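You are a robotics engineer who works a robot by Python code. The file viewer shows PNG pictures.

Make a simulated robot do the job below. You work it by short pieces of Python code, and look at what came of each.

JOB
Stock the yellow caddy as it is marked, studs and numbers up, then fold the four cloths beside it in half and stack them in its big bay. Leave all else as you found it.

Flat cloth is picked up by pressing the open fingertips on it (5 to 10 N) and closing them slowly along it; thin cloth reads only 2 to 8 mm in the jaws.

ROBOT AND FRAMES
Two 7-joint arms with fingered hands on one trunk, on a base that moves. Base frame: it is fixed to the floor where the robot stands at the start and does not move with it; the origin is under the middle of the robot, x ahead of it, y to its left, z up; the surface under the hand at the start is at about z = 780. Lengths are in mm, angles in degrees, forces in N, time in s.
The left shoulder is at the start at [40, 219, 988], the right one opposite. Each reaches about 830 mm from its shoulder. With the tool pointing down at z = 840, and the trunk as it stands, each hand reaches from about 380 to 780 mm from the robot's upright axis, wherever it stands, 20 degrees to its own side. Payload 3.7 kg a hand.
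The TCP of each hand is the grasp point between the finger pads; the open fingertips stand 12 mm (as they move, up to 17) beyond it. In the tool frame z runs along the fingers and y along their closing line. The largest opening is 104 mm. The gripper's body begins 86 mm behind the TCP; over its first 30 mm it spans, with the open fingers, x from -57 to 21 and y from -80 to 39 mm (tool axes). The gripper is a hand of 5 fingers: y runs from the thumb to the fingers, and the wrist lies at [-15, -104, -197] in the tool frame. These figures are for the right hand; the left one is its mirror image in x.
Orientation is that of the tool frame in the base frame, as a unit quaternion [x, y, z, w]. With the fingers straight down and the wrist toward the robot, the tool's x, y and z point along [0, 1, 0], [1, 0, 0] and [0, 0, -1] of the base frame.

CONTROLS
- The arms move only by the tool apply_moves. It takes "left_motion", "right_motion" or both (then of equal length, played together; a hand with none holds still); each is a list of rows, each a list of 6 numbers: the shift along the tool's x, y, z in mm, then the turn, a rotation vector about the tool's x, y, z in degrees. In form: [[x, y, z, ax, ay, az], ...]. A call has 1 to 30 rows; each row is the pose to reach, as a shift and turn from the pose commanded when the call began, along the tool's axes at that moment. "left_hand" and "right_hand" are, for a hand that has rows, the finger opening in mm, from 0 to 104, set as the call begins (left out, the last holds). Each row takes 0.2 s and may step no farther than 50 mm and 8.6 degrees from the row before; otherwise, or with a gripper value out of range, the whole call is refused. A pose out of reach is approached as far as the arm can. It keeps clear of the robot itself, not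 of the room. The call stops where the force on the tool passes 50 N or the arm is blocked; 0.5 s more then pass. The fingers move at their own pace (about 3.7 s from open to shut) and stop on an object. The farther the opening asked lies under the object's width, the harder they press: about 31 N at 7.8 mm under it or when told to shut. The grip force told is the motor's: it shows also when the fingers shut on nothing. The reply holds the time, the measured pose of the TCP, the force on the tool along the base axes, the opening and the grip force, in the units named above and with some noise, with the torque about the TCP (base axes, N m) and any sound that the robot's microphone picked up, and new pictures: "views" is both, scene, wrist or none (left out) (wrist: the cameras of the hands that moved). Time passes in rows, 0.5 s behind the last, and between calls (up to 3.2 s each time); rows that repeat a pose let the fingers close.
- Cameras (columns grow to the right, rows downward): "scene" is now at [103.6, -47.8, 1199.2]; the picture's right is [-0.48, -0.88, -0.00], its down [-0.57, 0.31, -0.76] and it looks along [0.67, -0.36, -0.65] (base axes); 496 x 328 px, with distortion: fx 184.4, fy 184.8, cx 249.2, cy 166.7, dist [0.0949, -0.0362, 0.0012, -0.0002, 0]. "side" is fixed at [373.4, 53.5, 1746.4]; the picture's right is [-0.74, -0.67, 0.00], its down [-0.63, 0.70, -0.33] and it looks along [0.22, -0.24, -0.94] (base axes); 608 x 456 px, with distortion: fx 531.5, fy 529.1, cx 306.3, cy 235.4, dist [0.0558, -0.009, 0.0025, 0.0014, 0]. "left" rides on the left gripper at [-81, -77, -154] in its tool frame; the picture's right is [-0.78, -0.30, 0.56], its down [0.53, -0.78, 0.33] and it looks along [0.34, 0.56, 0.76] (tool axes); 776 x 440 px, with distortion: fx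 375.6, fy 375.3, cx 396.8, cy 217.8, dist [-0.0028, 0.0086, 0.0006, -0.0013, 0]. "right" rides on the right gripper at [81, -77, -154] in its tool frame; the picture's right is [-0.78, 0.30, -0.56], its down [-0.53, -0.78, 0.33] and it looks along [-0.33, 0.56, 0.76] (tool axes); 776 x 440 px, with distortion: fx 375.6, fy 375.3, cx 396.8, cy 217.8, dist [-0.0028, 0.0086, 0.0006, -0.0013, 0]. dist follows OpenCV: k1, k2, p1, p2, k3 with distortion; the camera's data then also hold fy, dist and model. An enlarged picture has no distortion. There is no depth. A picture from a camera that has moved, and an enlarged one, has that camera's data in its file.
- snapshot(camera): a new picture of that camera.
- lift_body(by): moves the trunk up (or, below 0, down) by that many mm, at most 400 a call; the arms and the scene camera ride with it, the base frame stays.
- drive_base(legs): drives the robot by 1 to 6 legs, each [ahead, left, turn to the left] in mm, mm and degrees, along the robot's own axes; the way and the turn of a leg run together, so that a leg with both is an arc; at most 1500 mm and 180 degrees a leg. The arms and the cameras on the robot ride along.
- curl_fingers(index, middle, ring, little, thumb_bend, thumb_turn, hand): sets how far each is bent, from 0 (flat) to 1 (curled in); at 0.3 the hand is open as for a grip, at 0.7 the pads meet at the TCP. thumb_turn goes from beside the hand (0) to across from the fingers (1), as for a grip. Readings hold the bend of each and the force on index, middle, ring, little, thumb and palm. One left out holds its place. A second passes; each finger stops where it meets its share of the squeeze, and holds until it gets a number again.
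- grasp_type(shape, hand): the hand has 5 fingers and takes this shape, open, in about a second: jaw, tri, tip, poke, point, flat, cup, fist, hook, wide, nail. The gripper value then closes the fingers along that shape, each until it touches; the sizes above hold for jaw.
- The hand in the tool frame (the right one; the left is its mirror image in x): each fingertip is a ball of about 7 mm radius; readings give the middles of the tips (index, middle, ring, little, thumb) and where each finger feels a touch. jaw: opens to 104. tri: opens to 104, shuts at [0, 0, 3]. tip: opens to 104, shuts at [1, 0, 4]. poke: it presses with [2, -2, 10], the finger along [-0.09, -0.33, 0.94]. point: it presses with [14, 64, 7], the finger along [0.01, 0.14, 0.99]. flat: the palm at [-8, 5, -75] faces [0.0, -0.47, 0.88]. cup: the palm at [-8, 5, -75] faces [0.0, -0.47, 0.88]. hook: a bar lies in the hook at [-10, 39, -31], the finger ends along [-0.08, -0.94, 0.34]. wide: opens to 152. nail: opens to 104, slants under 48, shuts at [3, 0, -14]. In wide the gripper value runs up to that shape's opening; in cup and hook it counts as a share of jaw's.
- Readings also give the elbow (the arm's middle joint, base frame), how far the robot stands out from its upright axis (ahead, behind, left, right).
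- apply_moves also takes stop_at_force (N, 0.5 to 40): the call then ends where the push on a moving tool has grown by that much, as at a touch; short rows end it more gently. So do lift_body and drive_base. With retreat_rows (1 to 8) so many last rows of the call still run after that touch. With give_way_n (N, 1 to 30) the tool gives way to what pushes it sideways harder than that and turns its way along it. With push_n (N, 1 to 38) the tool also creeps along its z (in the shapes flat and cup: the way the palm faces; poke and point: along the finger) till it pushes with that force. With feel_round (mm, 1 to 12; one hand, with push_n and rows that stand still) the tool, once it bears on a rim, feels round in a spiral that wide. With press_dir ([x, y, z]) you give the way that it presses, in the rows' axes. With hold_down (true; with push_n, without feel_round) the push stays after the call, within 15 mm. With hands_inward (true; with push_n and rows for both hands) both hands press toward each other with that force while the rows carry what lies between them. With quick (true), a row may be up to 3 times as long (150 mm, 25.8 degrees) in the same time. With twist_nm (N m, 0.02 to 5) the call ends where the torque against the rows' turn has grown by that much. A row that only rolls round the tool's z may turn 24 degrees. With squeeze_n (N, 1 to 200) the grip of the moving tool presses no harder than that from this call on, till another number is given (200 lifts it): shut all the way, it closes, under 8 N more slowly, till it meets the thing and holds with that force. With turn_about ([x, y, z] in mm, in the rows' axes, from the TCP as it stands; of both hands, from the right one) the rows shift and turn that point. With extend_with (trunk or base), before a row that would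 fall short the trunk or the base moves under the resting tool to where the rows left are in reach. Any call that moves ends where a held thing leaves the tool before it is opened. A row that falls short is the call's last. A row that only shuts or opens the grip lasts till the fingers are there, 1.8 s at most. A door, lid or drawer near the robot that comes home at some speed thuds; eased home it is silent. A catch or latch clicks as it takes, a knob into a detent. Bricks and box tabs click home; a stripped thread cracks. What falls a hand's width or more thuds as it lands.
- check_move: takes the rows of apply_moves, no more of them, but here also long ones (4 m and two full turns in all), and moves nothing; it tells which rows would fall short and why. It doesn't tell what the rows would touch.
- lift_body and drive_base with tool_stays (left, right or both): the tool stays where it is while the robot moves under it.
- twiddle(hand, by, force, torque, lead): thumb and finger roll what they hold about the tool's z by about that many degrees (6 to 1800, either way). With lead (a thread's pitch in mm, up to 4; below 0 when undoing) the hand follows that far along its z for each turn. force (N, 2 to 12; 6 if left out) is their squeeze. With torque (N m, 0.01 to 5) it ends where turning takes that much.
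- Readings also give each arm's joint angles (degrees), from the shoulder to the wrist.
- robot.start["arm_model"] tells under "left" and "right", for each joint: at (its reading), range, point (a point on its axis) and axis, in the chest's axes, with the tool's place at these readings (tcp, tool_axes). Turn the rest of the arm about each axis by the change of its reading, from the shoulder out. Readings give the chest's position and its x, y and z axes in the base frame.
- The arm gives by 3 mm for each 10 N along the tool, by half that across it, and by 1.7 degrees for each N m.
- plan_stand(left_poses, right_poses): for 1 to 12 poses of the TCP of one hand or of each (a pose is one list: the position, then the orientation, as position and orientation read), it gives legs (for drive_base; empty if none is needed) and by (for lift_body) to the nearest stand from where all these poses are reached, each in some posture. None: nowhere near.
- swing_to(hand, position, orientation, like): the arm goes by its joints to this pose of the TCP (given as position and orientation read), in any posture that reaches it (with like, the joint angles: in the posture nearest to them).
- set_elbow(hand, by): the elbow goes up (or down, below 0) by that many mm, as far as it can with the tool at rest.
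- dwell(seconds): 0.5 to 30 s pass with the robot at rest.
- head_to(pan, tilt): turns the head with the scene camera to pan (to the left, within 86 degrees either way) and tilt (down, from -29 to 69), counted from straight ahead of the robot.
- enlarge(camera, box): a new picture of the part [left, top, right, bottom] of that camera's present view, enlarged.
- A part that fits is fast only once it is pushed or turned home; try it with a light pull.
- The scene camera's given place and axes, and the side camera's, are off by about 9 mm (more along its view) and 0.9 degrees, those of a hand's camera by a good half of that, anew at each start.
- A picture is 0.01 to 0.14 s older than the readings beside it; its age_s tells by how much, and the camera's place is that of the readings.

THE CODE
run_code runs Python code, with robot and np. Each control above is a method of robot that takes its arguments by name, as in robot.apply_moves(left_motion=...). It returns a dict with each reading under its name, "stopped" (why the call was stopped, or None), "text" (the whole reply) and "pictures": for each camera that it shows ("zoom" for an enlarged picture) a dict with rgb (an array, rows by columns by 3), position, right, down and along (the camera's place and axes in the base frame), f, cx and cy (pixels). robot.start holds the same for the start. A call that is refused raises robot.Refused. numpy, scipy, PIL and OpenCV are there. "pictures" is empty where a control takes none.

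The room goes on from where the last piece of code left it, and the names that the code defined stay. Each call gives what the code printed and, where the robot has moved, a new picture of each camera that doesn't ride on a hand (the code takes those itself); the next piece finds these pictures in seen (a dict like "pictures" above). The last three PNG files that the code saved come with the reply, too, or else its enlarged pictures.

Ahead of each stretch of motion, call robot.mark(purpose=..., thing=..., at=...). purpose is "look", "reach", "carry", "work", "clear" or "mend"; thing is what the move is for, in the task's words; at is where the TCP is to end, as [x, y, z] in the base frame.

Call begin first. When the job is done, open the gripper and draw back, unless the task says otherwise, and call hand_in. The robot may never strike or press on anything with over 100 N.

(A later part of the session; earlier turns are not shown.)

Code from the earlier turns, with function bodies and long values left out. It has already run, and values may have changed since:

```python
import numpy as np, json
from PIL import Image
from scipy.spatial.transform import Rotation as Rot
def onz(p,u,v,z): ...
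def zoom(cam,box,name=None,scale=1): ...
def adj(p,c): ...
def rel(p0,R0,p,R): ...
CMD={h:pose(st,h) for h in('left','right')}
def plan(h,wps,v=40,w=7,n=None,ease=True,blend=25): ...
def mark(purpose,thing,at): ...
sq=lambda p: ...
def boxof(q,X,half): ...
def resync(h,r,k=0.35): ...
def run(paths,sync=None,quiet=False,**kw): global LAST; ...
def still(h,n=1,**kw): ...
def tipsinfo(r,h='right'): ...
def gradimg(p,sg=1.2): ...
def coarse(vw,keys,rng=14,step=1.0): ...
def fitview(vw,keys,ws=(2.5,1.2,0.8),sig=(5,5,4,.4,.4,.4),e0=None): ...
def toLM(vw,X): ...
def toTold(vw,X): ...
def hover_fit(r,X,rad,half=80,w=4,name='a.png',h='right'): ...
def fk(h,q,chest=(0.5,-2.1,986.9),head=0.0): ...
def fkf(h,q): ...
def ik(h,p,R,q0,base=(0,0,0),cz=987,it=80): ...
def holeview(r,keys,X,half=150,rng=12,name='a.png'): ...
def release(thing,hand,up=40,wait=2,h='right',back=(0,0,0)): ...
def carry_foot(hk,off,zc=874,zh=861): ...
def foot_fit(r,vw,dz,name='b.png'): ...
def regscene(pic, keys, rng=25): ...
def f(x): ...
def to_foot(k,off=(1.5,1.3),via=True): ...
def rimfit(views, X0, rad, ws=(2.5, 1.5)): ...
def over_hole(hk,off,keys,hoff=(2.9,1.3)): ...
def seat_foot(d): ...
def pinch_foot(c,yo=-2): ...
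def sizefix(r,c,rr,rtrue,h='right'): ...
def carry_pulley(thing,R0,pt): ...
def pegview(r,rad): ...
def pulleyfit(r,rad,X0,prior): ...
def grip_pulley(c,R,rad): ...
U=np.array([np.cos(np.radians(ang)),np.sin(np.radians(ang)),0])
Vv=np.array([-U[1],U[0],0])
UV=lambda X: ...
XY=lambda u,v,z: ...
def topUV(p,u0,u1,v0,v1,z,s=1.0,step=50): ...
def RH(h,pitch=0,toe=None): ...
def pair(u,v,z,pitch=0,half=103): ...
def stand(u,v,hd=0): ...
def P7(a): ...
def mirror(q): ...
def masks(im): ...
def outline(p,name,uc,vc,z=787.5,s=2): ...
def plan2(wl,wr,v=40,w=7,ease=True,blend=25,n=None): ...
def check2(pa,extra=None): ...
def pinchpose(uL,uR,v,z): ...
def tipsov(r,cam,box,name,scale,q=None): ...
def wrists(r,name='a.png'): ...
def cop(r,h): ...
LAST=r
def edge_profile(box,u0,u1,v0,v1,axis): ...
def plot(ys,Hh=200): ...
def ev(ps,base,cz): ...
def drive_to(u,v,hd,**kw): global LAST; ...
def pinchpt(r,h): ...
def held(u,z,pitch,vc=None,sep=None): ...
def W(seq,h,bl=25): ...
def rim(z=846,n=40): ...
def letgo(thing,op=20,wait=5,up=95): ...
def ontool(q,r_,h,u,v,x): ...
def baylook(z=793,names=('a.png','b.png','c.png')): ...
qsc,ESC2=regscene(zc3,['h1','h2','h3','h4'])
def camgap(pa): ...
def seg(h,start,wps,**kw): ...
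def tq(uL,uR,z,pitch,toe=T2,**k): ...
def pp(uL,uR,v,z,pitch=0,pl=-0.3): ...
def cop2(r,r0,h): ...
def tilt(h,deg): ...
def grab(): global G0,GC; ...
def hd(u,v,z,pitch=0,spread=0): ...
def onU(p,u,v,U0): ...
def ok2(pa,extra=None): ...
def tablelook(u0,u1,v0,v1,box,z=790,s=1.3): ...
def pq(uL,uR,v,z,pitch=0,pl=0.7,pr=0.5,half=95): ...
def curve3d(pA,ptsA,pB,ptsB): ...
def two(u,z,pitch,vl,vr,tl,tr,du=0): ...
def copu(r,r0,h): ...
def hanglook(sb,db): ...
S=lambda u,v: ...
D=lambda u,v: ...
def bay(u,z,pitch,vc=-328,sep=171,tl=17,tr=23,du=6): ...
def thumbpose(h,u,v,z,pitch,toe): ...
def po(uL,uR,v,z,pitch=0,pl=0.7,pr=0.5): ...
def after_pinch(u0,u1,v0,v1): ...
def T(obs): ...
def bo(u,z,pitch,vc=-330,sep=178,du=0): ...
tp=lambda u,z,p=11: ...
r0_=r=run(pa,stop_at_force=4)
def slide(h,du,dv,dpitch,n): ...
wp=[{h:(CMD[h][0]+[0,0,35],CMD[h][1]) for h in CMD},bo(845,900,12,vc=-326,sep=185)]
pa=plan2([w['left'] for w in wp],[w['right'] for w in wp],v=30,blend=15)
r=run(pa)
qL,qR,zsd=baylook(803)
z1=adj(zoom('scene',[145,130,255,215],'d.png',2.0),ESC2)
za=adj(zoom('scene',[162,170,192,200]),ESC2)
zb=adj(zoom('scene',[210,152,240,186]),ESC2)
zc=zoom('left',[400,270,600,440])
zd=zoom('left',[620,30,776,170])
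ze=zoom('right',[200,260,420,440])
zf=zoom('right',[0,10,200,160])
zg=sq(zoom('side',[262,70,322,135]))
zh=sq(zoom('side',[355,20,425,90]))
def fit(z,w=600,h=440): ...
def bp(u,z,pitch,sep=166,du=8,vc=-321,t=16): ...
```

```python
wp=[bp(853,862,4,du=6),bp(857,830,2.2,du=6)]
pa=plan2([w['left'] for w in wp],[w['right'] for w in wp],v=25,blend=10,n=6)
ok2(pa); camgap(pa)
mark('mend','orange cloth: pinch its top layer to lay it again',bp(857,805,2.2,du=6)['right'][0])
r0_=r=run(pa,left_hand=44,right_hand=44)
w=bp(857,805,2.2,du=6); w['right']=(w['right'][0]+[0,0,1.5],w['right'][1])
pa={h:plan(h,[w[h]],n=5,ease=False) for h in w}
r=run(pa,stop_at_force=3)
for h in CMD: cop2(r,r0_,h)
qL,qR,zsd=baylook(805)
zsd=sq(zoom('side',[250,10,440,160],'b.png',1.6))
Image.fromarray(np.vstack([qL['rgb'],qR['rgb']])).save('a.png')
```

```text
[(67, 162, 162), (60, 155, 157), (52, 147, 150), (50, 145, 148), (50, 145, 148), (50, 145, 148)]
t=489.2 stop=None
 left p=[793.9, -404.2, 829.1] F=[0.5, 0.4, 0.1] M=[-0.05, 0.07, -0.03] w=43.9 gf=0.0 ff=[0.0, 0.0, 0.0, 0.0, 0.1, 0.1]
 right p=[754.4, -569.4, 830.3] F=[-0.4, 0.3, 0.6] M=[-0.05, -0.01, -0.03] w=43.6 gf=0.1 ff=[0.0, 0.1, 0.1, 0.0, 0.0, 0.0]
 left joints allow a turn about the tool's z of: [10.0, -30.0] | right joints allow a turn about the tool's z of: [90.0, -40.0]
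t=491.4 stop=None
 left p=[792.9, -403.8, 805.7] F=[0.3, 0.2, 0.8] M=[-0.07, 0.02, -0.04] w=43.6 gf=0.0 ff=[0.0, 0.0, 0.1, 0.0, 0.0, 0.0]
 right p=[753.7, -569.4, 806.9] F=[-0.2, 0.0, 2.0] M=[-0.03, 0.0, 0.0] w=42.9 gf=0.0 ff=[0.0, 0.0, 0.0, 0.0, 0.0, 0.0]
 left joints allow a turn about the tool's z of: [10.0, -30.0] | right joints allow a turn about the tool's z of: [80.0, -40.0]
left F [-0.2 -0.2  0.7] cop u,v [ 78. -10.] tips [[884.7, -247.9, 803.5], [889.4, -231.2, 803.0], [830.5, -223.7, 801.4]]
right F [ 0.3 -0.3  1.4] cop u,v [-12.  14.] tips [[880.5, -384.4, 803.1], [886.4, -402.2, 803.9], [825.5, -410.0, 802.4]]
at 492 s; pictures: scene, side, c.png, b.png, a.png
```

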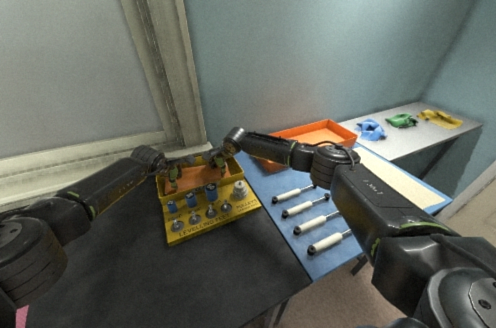

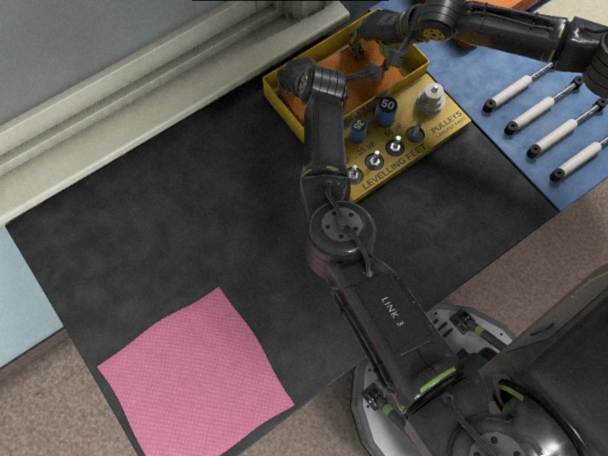

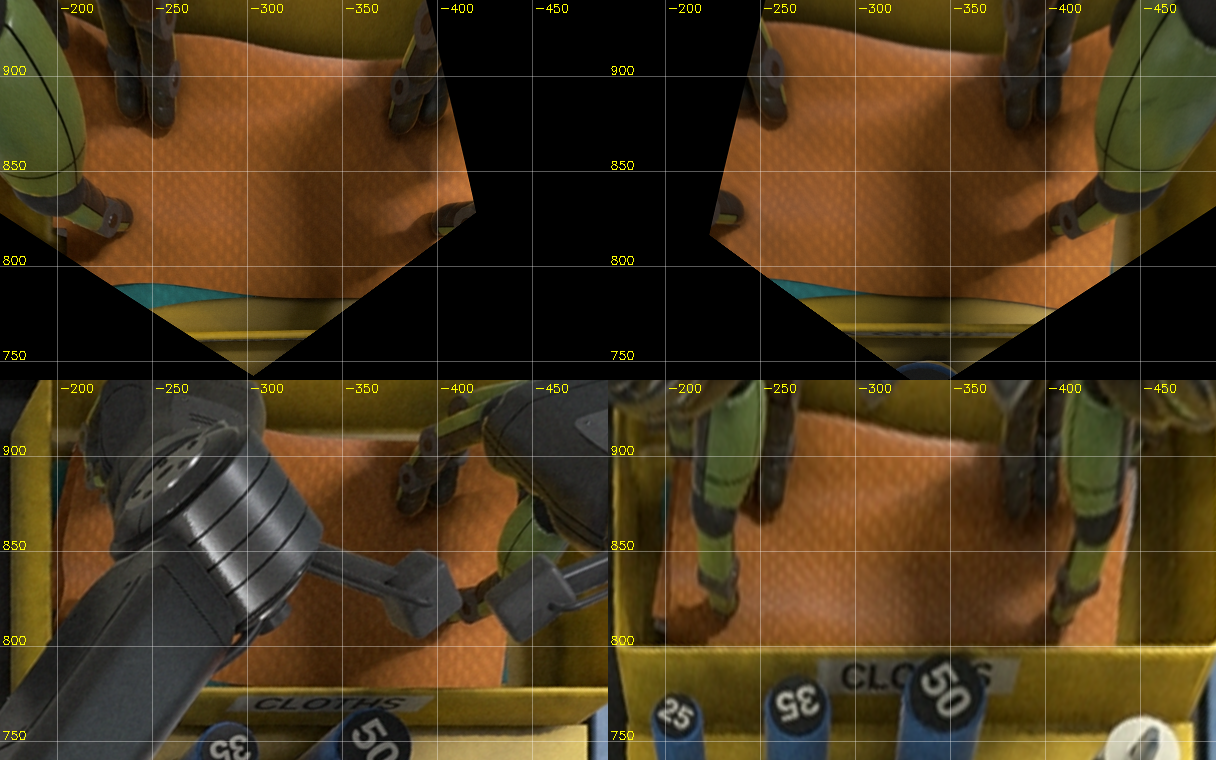

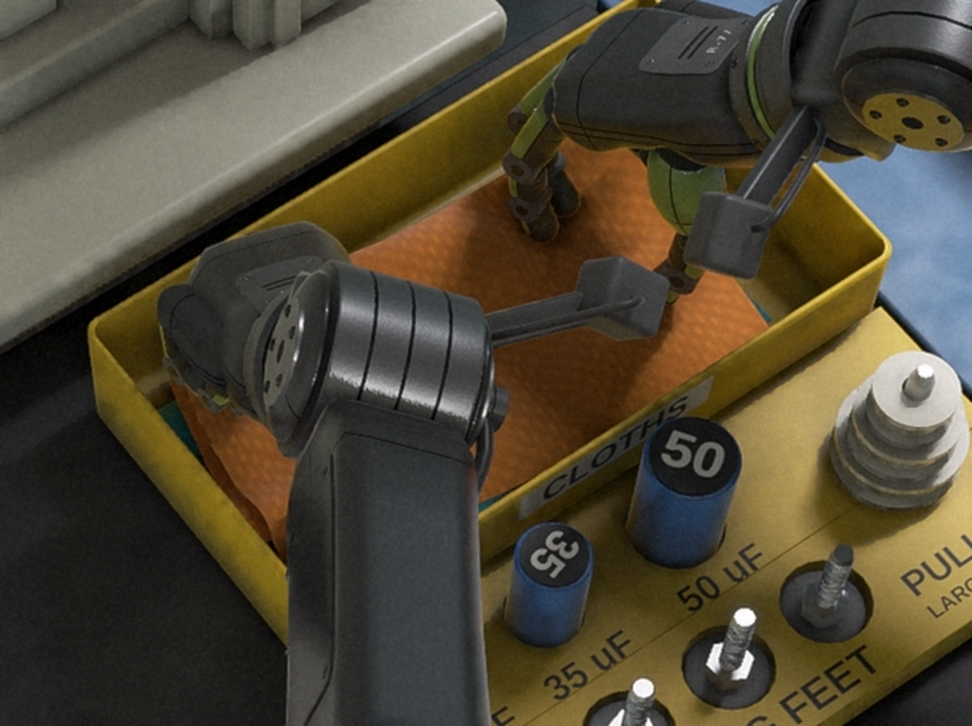

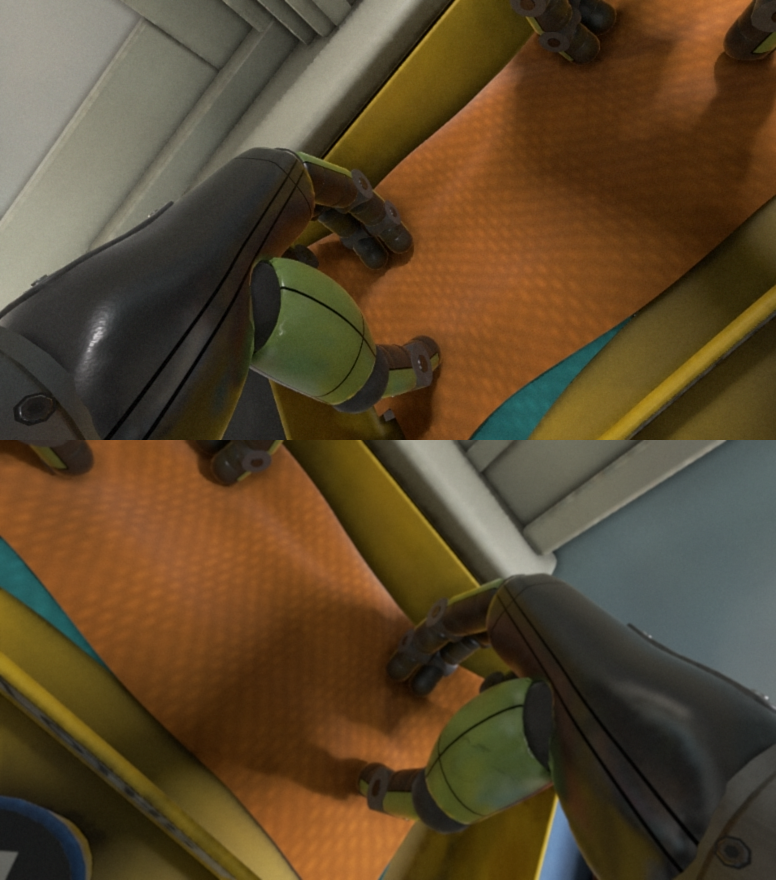

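```python
dz={'left':1.5,'right':0.5}
pa={h:[(CMD[h][0]-[0,0,dz[h]],CMD[h][1])]*5 for h in CMD}
r=run(pa,push_n=3.5)
for h in CMD: cop2(r,r0_,h)
```

```text
t=493.1 stop=None
 left p=[793.1, -403.5, 804.3] F=[0.1, -0.3, 4.2] M=[-0.03, 0.12, -0.01] w=43.2 gf=0.1 ff=[0.0, 0.1, 0.0, 0.0, 0.1, 0.0]
 right p=[753.7, -569.4, 805.7] F=[-0.2, 0.1, 3.3] M=[-0.04, -0.01, -0.03] w=43.9 gf=0.0 ff=[0.0, 0.0, 0.1, 0.1, 0.0, 0.0]
 left joints allow a turn about the tool's z of: [10.0, -30.0] | right joints allow a turn about the tool's z of: [80.0, -40.0]
left F [-0.2 -0.8  4.1] cop u,v [-12.   4.] tips [[884.8, -247.6, 802.1], [890.0, -231.9, 801.7], [830.6, -223.3, 800.0]]
right F [ 0.2 -0.2  2.7] cop u,v [-2.  4.] tips [[880.0, -384.7, 803.2], [884.6, -401.8, 802.9], [825.5, -410.0, 801.2]]
at 493 s; pictures: scene, side
```

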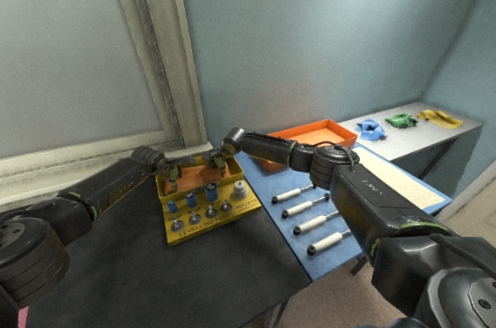

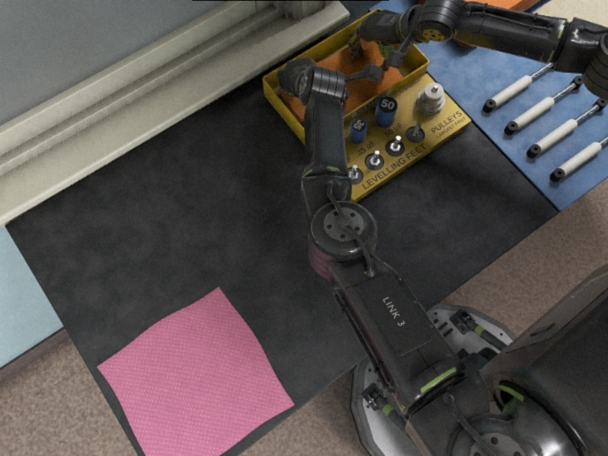

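```python
pa={h:[CMD[h]]*10 for h in CMD}
r=run(pa,left_hand=0,right_hand=0,squeeze_n=20,push_n=2.5)
for h in CMD: cop2(r,r0_,h)
qL,qR,zsd=baylook(805)
z1=adj(zoom('scene',[145,130,255,215],'b.png',2.0),ESC2)
Image.fromarray(np.vstack([qL['rgb'],qR['rgb']])).save('a.png')
```

```text
t=496.3 stop=stopped in row 3 (left hand): the force on the tool passed its limit at 63 N (the readings are from after the stop); the commanded pose is now the measured one
 left p=[790.9, -405.6, 804.8] F=[-0.5, -2.6, 1.4] M=[-0.03, 0.02, 0.04] w=0.0 gf=20.3 ff=[0.0, 0.0, 0.0, 0.1, 0.0, 0.1]
 right p=[755.1, -567.7, 808.3] F=[-0.1, 3.4, 3.2] M=[-0.07, 0.0, -0.06] w=0.0 gf=20.1 ff=[0.1, 0.0, 0.0, 0.0, 0.0, 0.0]
 left joints allow a turn about the tool's z of: [10.0, -30.0] | right joints allow a turn about the tool's z of: [80.0, -40.0] | stops so far: 1, the hardest at 63 N | stopped in row 3 (left hand): the force on the tool passed its limit at 63 N (the readings are from after the stop); the commanded pose is now the measured one
left F [-0.4 -3.1  1.3] cop u,v [38. 50.] tips [[856.8, -243.0, 800.8], [861.6, -225.7, 799.9], [847.3, -231.1, 800.6]]
right F [-0.3  3.1  2.6] cop u,v [ -1. -21.] tips [[854.8, -388.5, 803.9], [859.4, -409.0, 804.5], [847.6, -401.4, 804.8]]
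at 498 s; hardest force stop 63 N; pictures: scene, side, c.png, b.png, a.png
```

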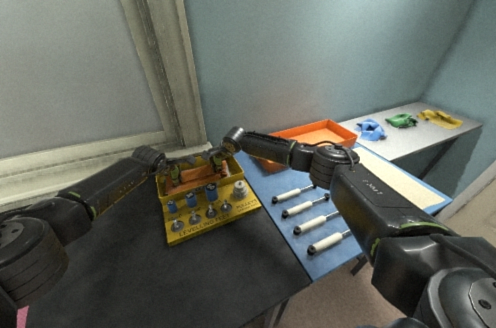

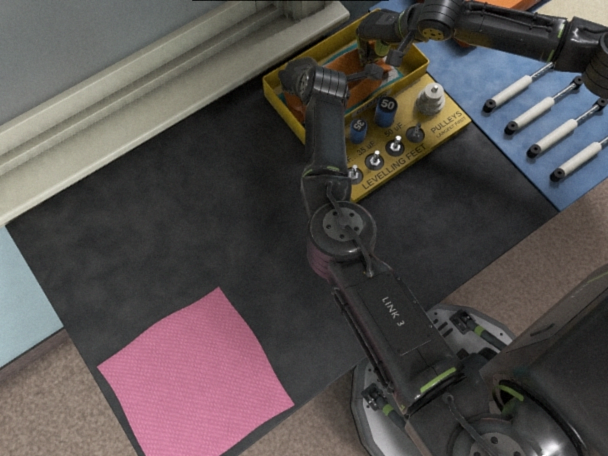

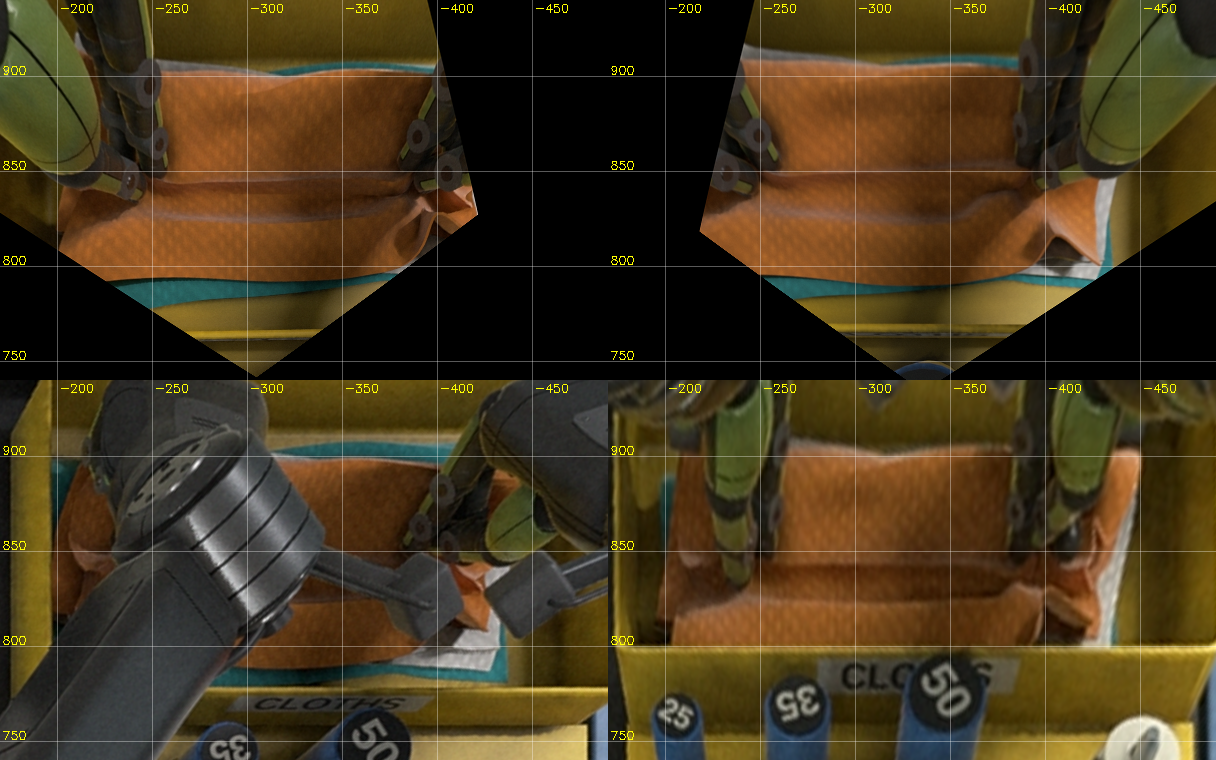

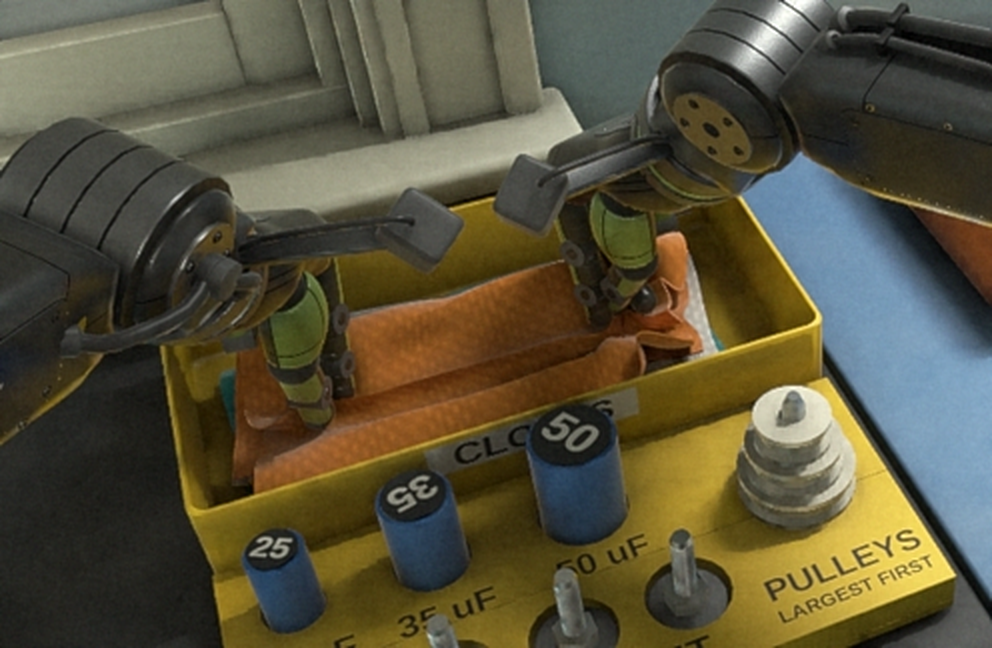

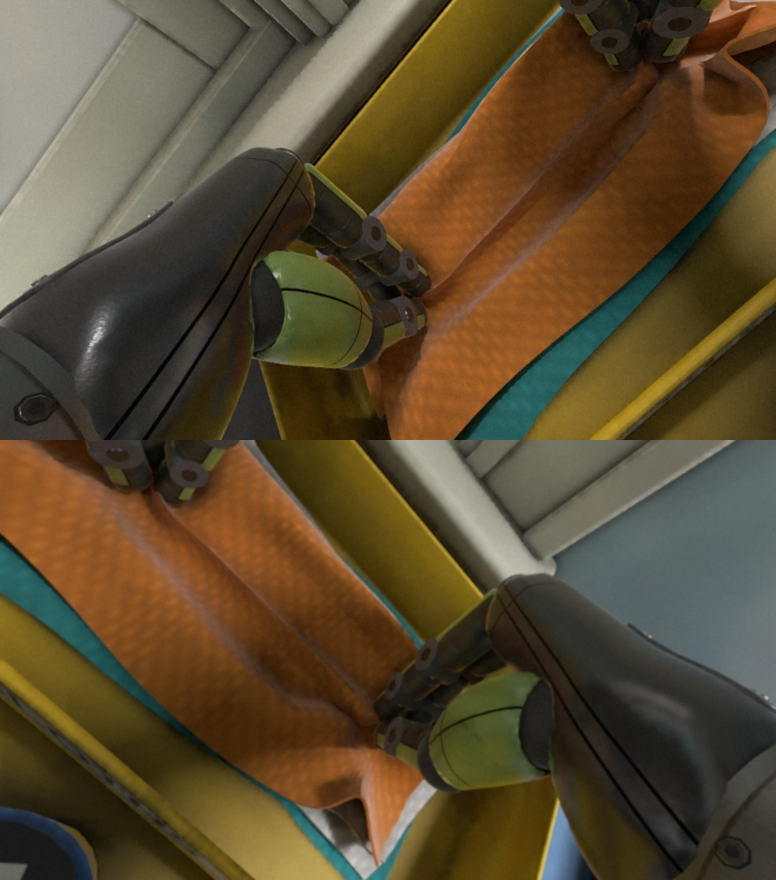

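```python
za=adj(zoom('scene',[165,160,195,190]),ESC2); zb=adj(zoom('scene',[205,155,235,185]),ESC2)
zc=zoom('left',[340,250,500,400]); zd=zoom('left',[580,0,776,150]); ze=zoom('right',[290,240,490,440]); zf=zoom('right',[60,0,240,130])
zg=sq(zoom('side',[262,70,332,140])); zh=sq(zoom('side',[345,25,415,95]))
Image.fromarray(np.vstack([np.hstack([fit(za),fit(zb)]),np.hstack([fit(zg),fit(zh)])])).save('a.png')
Image.fromarray(np.vstack([np.hstack([fit(zc),fit(zd)]),np.hstack([fit(zf),fit(ze)])])).save('b.png')
print(r['text'])
```

```text
time: 496.3
left_position: [790.9, -405.6, 804.8]
left_orientation: [0.856, 0.516, 0.015, 0.013]
left_ft_force: [-0.5, -2.6, 1.4]
left_mean force: [-1.58, -1.19, 4.16]
left_moment: [-0.03, 0.02, 0.04]
left_grip_width: 0.0
left_grip_force: 20.3
left_shape: tri
left_bend: [0.7, 0.71, 1.0, 1.0, 0.7, 1.0]
left_finger forces: [0.0, 0.0, 0.0, 0.1, 0.0, 0.1]
left_fingertips: [[-8.7, 1.7, 4.0], [9.2, 1.5, 5.1], [24.3, -7.2, -62.9], [36.1, -7.1, -68.4], [0.1, -10.8, 3.8]]
left_joint angles: [80.0, -5.8, -97.4, 31.9, -109.2, 42.3, -150.4]
left_elbow: [486.9, -142.8, 1060.0]
right_position: [755.1, -567.7, 808.3]
right_orientation: [0.68, 0.733, 0.015, 0.015]
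right_ft_force: [-0.1, 3.4, 3.2]
right_mean force: [0.48, 2.4, 3.76]
right_moment: [-0.07, 0.0, -0.06]
right_grip_width: 0.0
right_grip_force: 20.1
right_shape: tri
right_bend: [0.7, 0.71, 1.0, 1.0, 0.7, 1.0]
right_finger forces: [0.1, 0.0, 0.0, 0.0, 0.0, 0.0]
right_fingertips: [[11.5, 2.1, 4.5], [-9.5, 0.9, 3.9], [-25.0, -7.3, -62.4], [-36.9, -7.1, -69.2], [1.1, -8.3, 3.1]]
right_joint angles: [73.4, 32.1, -80.7, 61.4, 63.8, -46.0, 21.5]
right_elbow: [361.1, -668.1, 1040.0]
left joints allow a turn about the tool's z of: [10.0, -30.0]
right joints allow a turn about the tool's z of: [80.0, -40.0]
trunk travel left (down, up): [-354.0, 117.0]
robot x, y, heading: [117.3, -253.8, -9.2]
stands out: [730.0, 370.0, 280.0, 440.0]
chest position: [118.8, -254.5, 1116.2]
chest axes: [[0.9871, -0.16, -0.0028], [0.16, 0.9871, 0.0013], [0.0025, -0.0017, 1.0]]
head pan, tilt: [-28.6, 40.5]
stops so far: 1, the hardest at 63 N
stopped in row 3 (left hand): the force on the tool passed its limit at 63 N (the readings are from after the stop); the commanded pose is now the measured one
at 498 s; pictures: a.png, b.png
```

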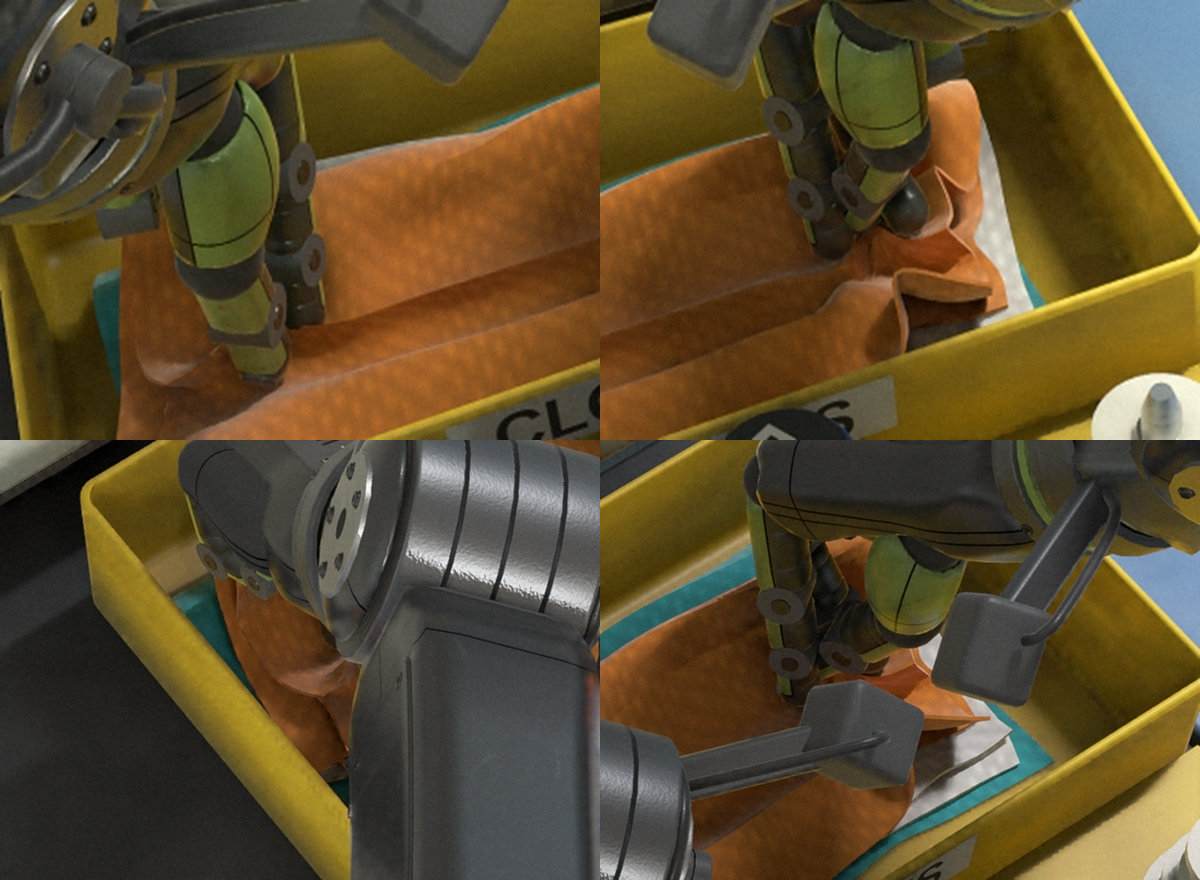

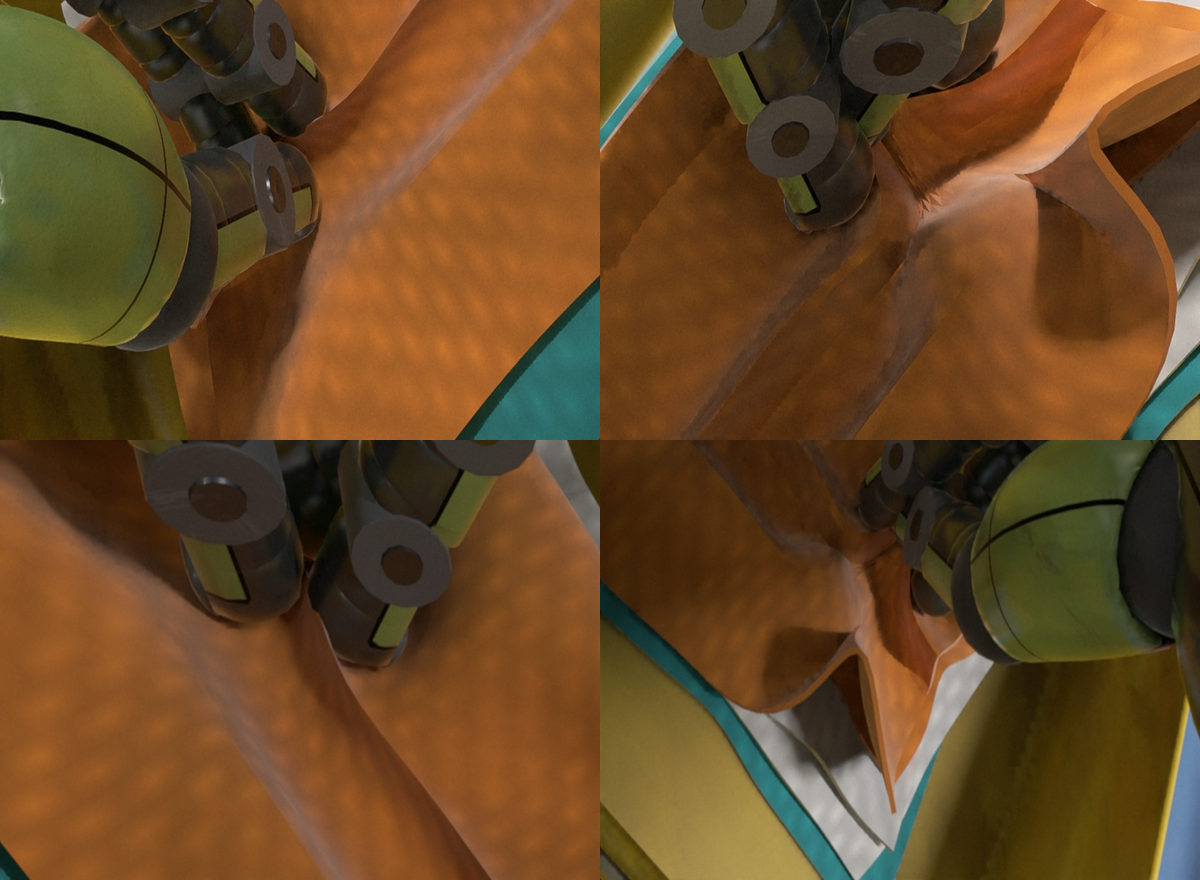

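```python
w={'left':(CMD['left'][0]+[0,0,30]-1.5*Vv-6*U,CMD['left'][1]),'right':(CMD['right'][0]+[0,0,27]+1.5*Vv-6*U,CMD['right'][1])}
pa={h:plan(h,[w[h]],n=5,ease=False) for h in w}
ok2(pa); mark('mend','orange cloth: lift it to lay it again',w['right'][0])
r=run(pa,stop_at_force=8)
qL,qR,zsd=baylook(805)
z1=adj(zoom('scene',[150,140,250,205],'b.png',2.0),ESC2)
Image.fromarray(np.vstack([qL['rgb'],qR['rgb']])).save('a.png')
```

```text
t=499.6 stop=None
 left p=[786.3, -403.8, 834.6] F=[0.5, -0.1, -0.2] M=[-0.01, 0.04, -0.01] w=0.0 gf=20.4 ff=[0.0, 0.1, 0.0, 0.1, 0.0, 0.0]
 right p=[748.8, -565.6, 834.5] F=[-0.2, 0.6, 0.6] M=[-0.08, 0.01, -0.05] w=0.0 gf=3.0 ff=[0.1, 0.1, 0.0, 0.0, 0.1, 0.0]
 left joints allow a turn about the tool's z of: [10.0, -40.0] | right joints allow a turn about the tool's z of: [90.0, -50.0] | stops so far: 1, the hardest at 63 N
at 500 s; pictures: scene, side, c.png, b.png, a.png
```

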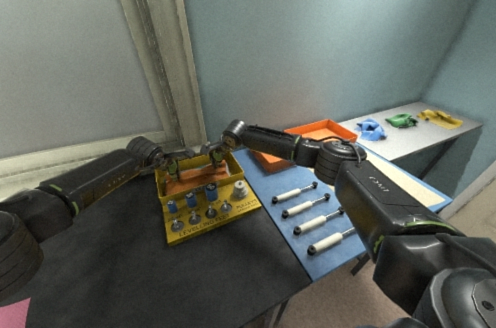

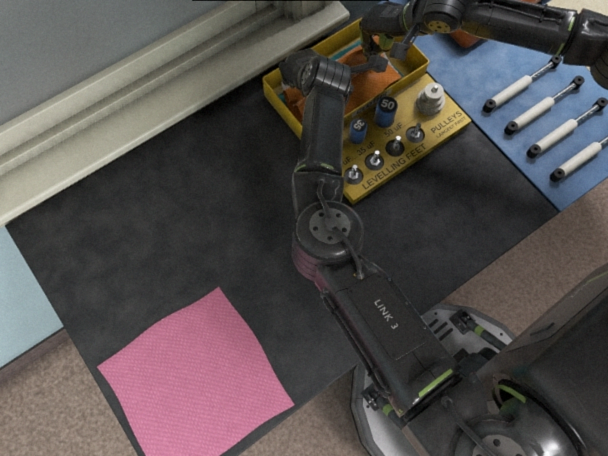

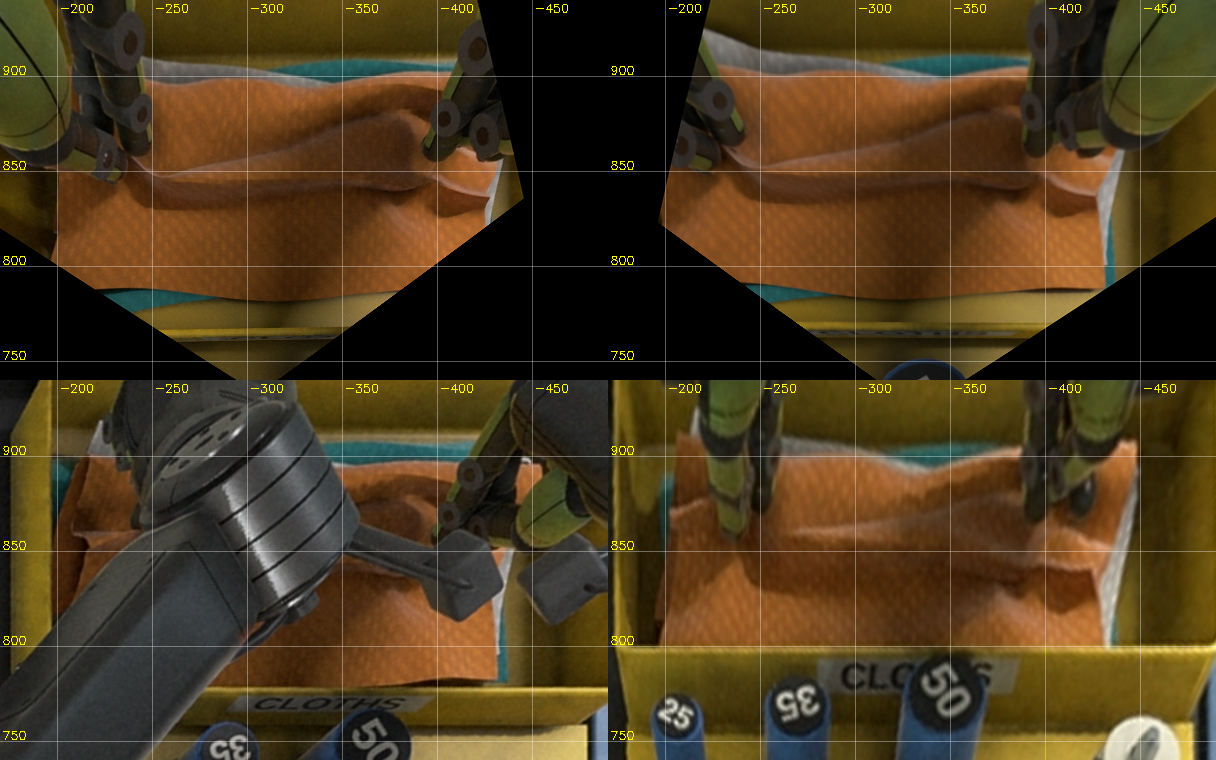

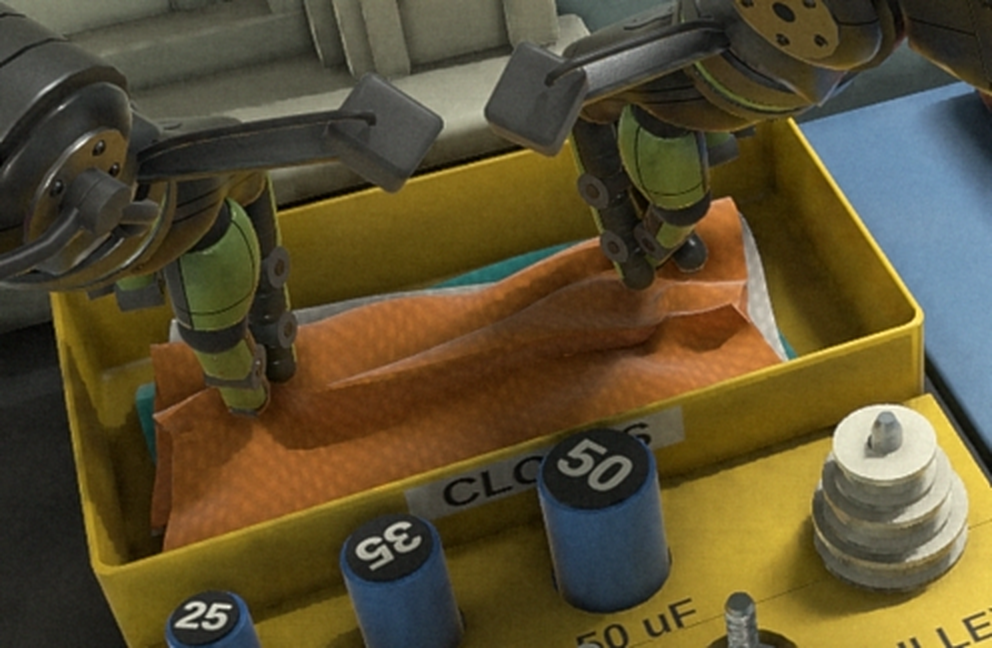

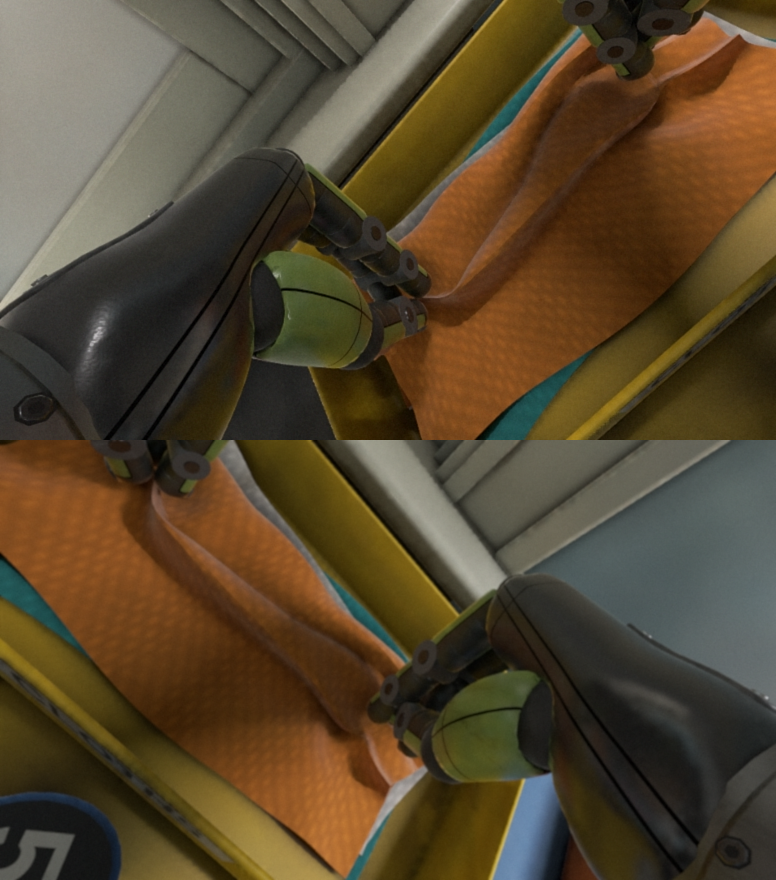

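```python
zb=adj(zoom('scene',[203,155,233,185]),ESC2); zd=zoom('left',[560,0,776,160]); ze=zoom('right',[270,220,470,420]); zh=sq(zoom('side',[345,25,415,95]))
Image.fromarray(np.vstack([np.hstack([fit(zb),fit(zd)]),np.hstack([fit(zh),fit(ze)])])).save('a.png')
s=2.0
print('crest end'); T([(qL,741,36),(qR,391,349)]); T([(qL,741,36),(z1,729/s,304/s)])
print('crest inner'); T([(qL,662,85),(qR,363,287)]); T([(qL,662,85),(z1,668/s,316/s)])
print('far crest'); T([(qL,580,82),(z1,585/s,282/s)])
print('near R corner'); T([(qR,344,434),(zsd,0,0)]) if False else print(UV(onz(qR,344,434,797)) if True else 0)
```

```text
crest end
[ 836.4 -428.7  803. ] [0.6, 0.6]
[ 831.2 -421.2  813. ] [0.1, 0.1]
crest inner
[ 841.4 -390.6  816.3] [2.1, 2.1]
[ 848.2 -399.5  799.6] [0.7, 0.7]
far crest
[ 871.5 -374.9  813.4] [3.4, 3.4]
near R corner
[ 791.58 -433.66  797.  ]
at 500 s; pictures: a.png
```

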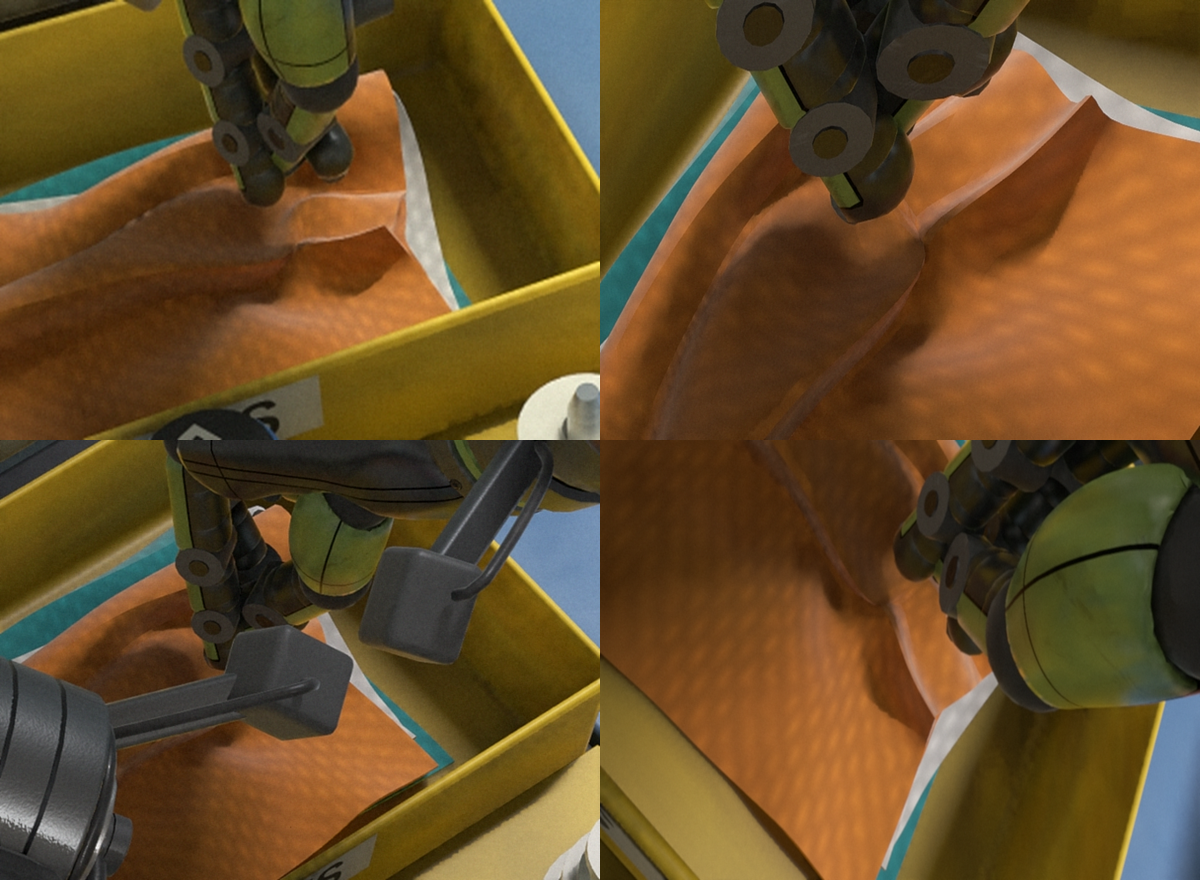

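```python
wr=bp(852,808,2.2,du=6)['right']; wr=(wr[0]-1*Vv,wr[1]); print(UV(wr[0]))
top=(wr[0]+[0,0,24],wr[1])
pa={'right':plan('right',[top],n=3,ease=False)+[top]*3}
mark('mend','orange cloth: pinch the standing ridge',wr[0])
r0_=r=run(pa,right_hand=36)
pa={'right':plan('right',[wr],n=5,ease=False)}
r=run(pa,stop_at_force=2); cop2(r,r0_,'right')
qL,qR,zsd=baylook(805)
zb=adj(zoom('scene',[203,155,233,185]),ESC2); zd=zoom('left',[560,0,776,160]); ze=zoom('right',[270,220,470,420]); zh=sq(zoom('side',[345,25,415,95]))
Image.fromarray(np.vstack([np.hstack([fit(zb),fit(zd)]),np.hstack([fit(zh),fit(ze)])])).save('a.png')
```

```text
[ 849.87 -403.29  808.  ]
t=501.2 stop=None
 right p=[749.9, -568.8, 832.1] F=[-0.2, 0.5, 0.7] M=[-0.07, 0.01, -0.04] w=36.0 gf=0.2 ff=[0.0, 0.1, 0.0, 0.0, 0.0, 0.0]
 right joints allow a turn about the tool's z of: [90.0, -50.0] | stops so far: 1, the hardest at 63 N
t=502.6 stop=None
 right p=[747.7, -570.1, 808.2] F=[-0.6, 0.3, 1.4] M=[-0.04, -0.01, -0.02] w=35.6 gf=0.1 ff=[0.0, 0.1, 0.0, 0.0, 0.0, 0.0]
 right joints allow a turn about the tool's z of: [90.0, -50.0] | stops so far: 1, the hardest at 63 N
right F [-0.4 -0.3  0.7] cop u,v [25. 52.] tips [[870.3, -388.6, 804.9], [875.2, -405.6, 804.7], [824.7, -411.5, 804.7]]
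at 503 s; pictures: scene, side, b.png, c.png, a.png
```

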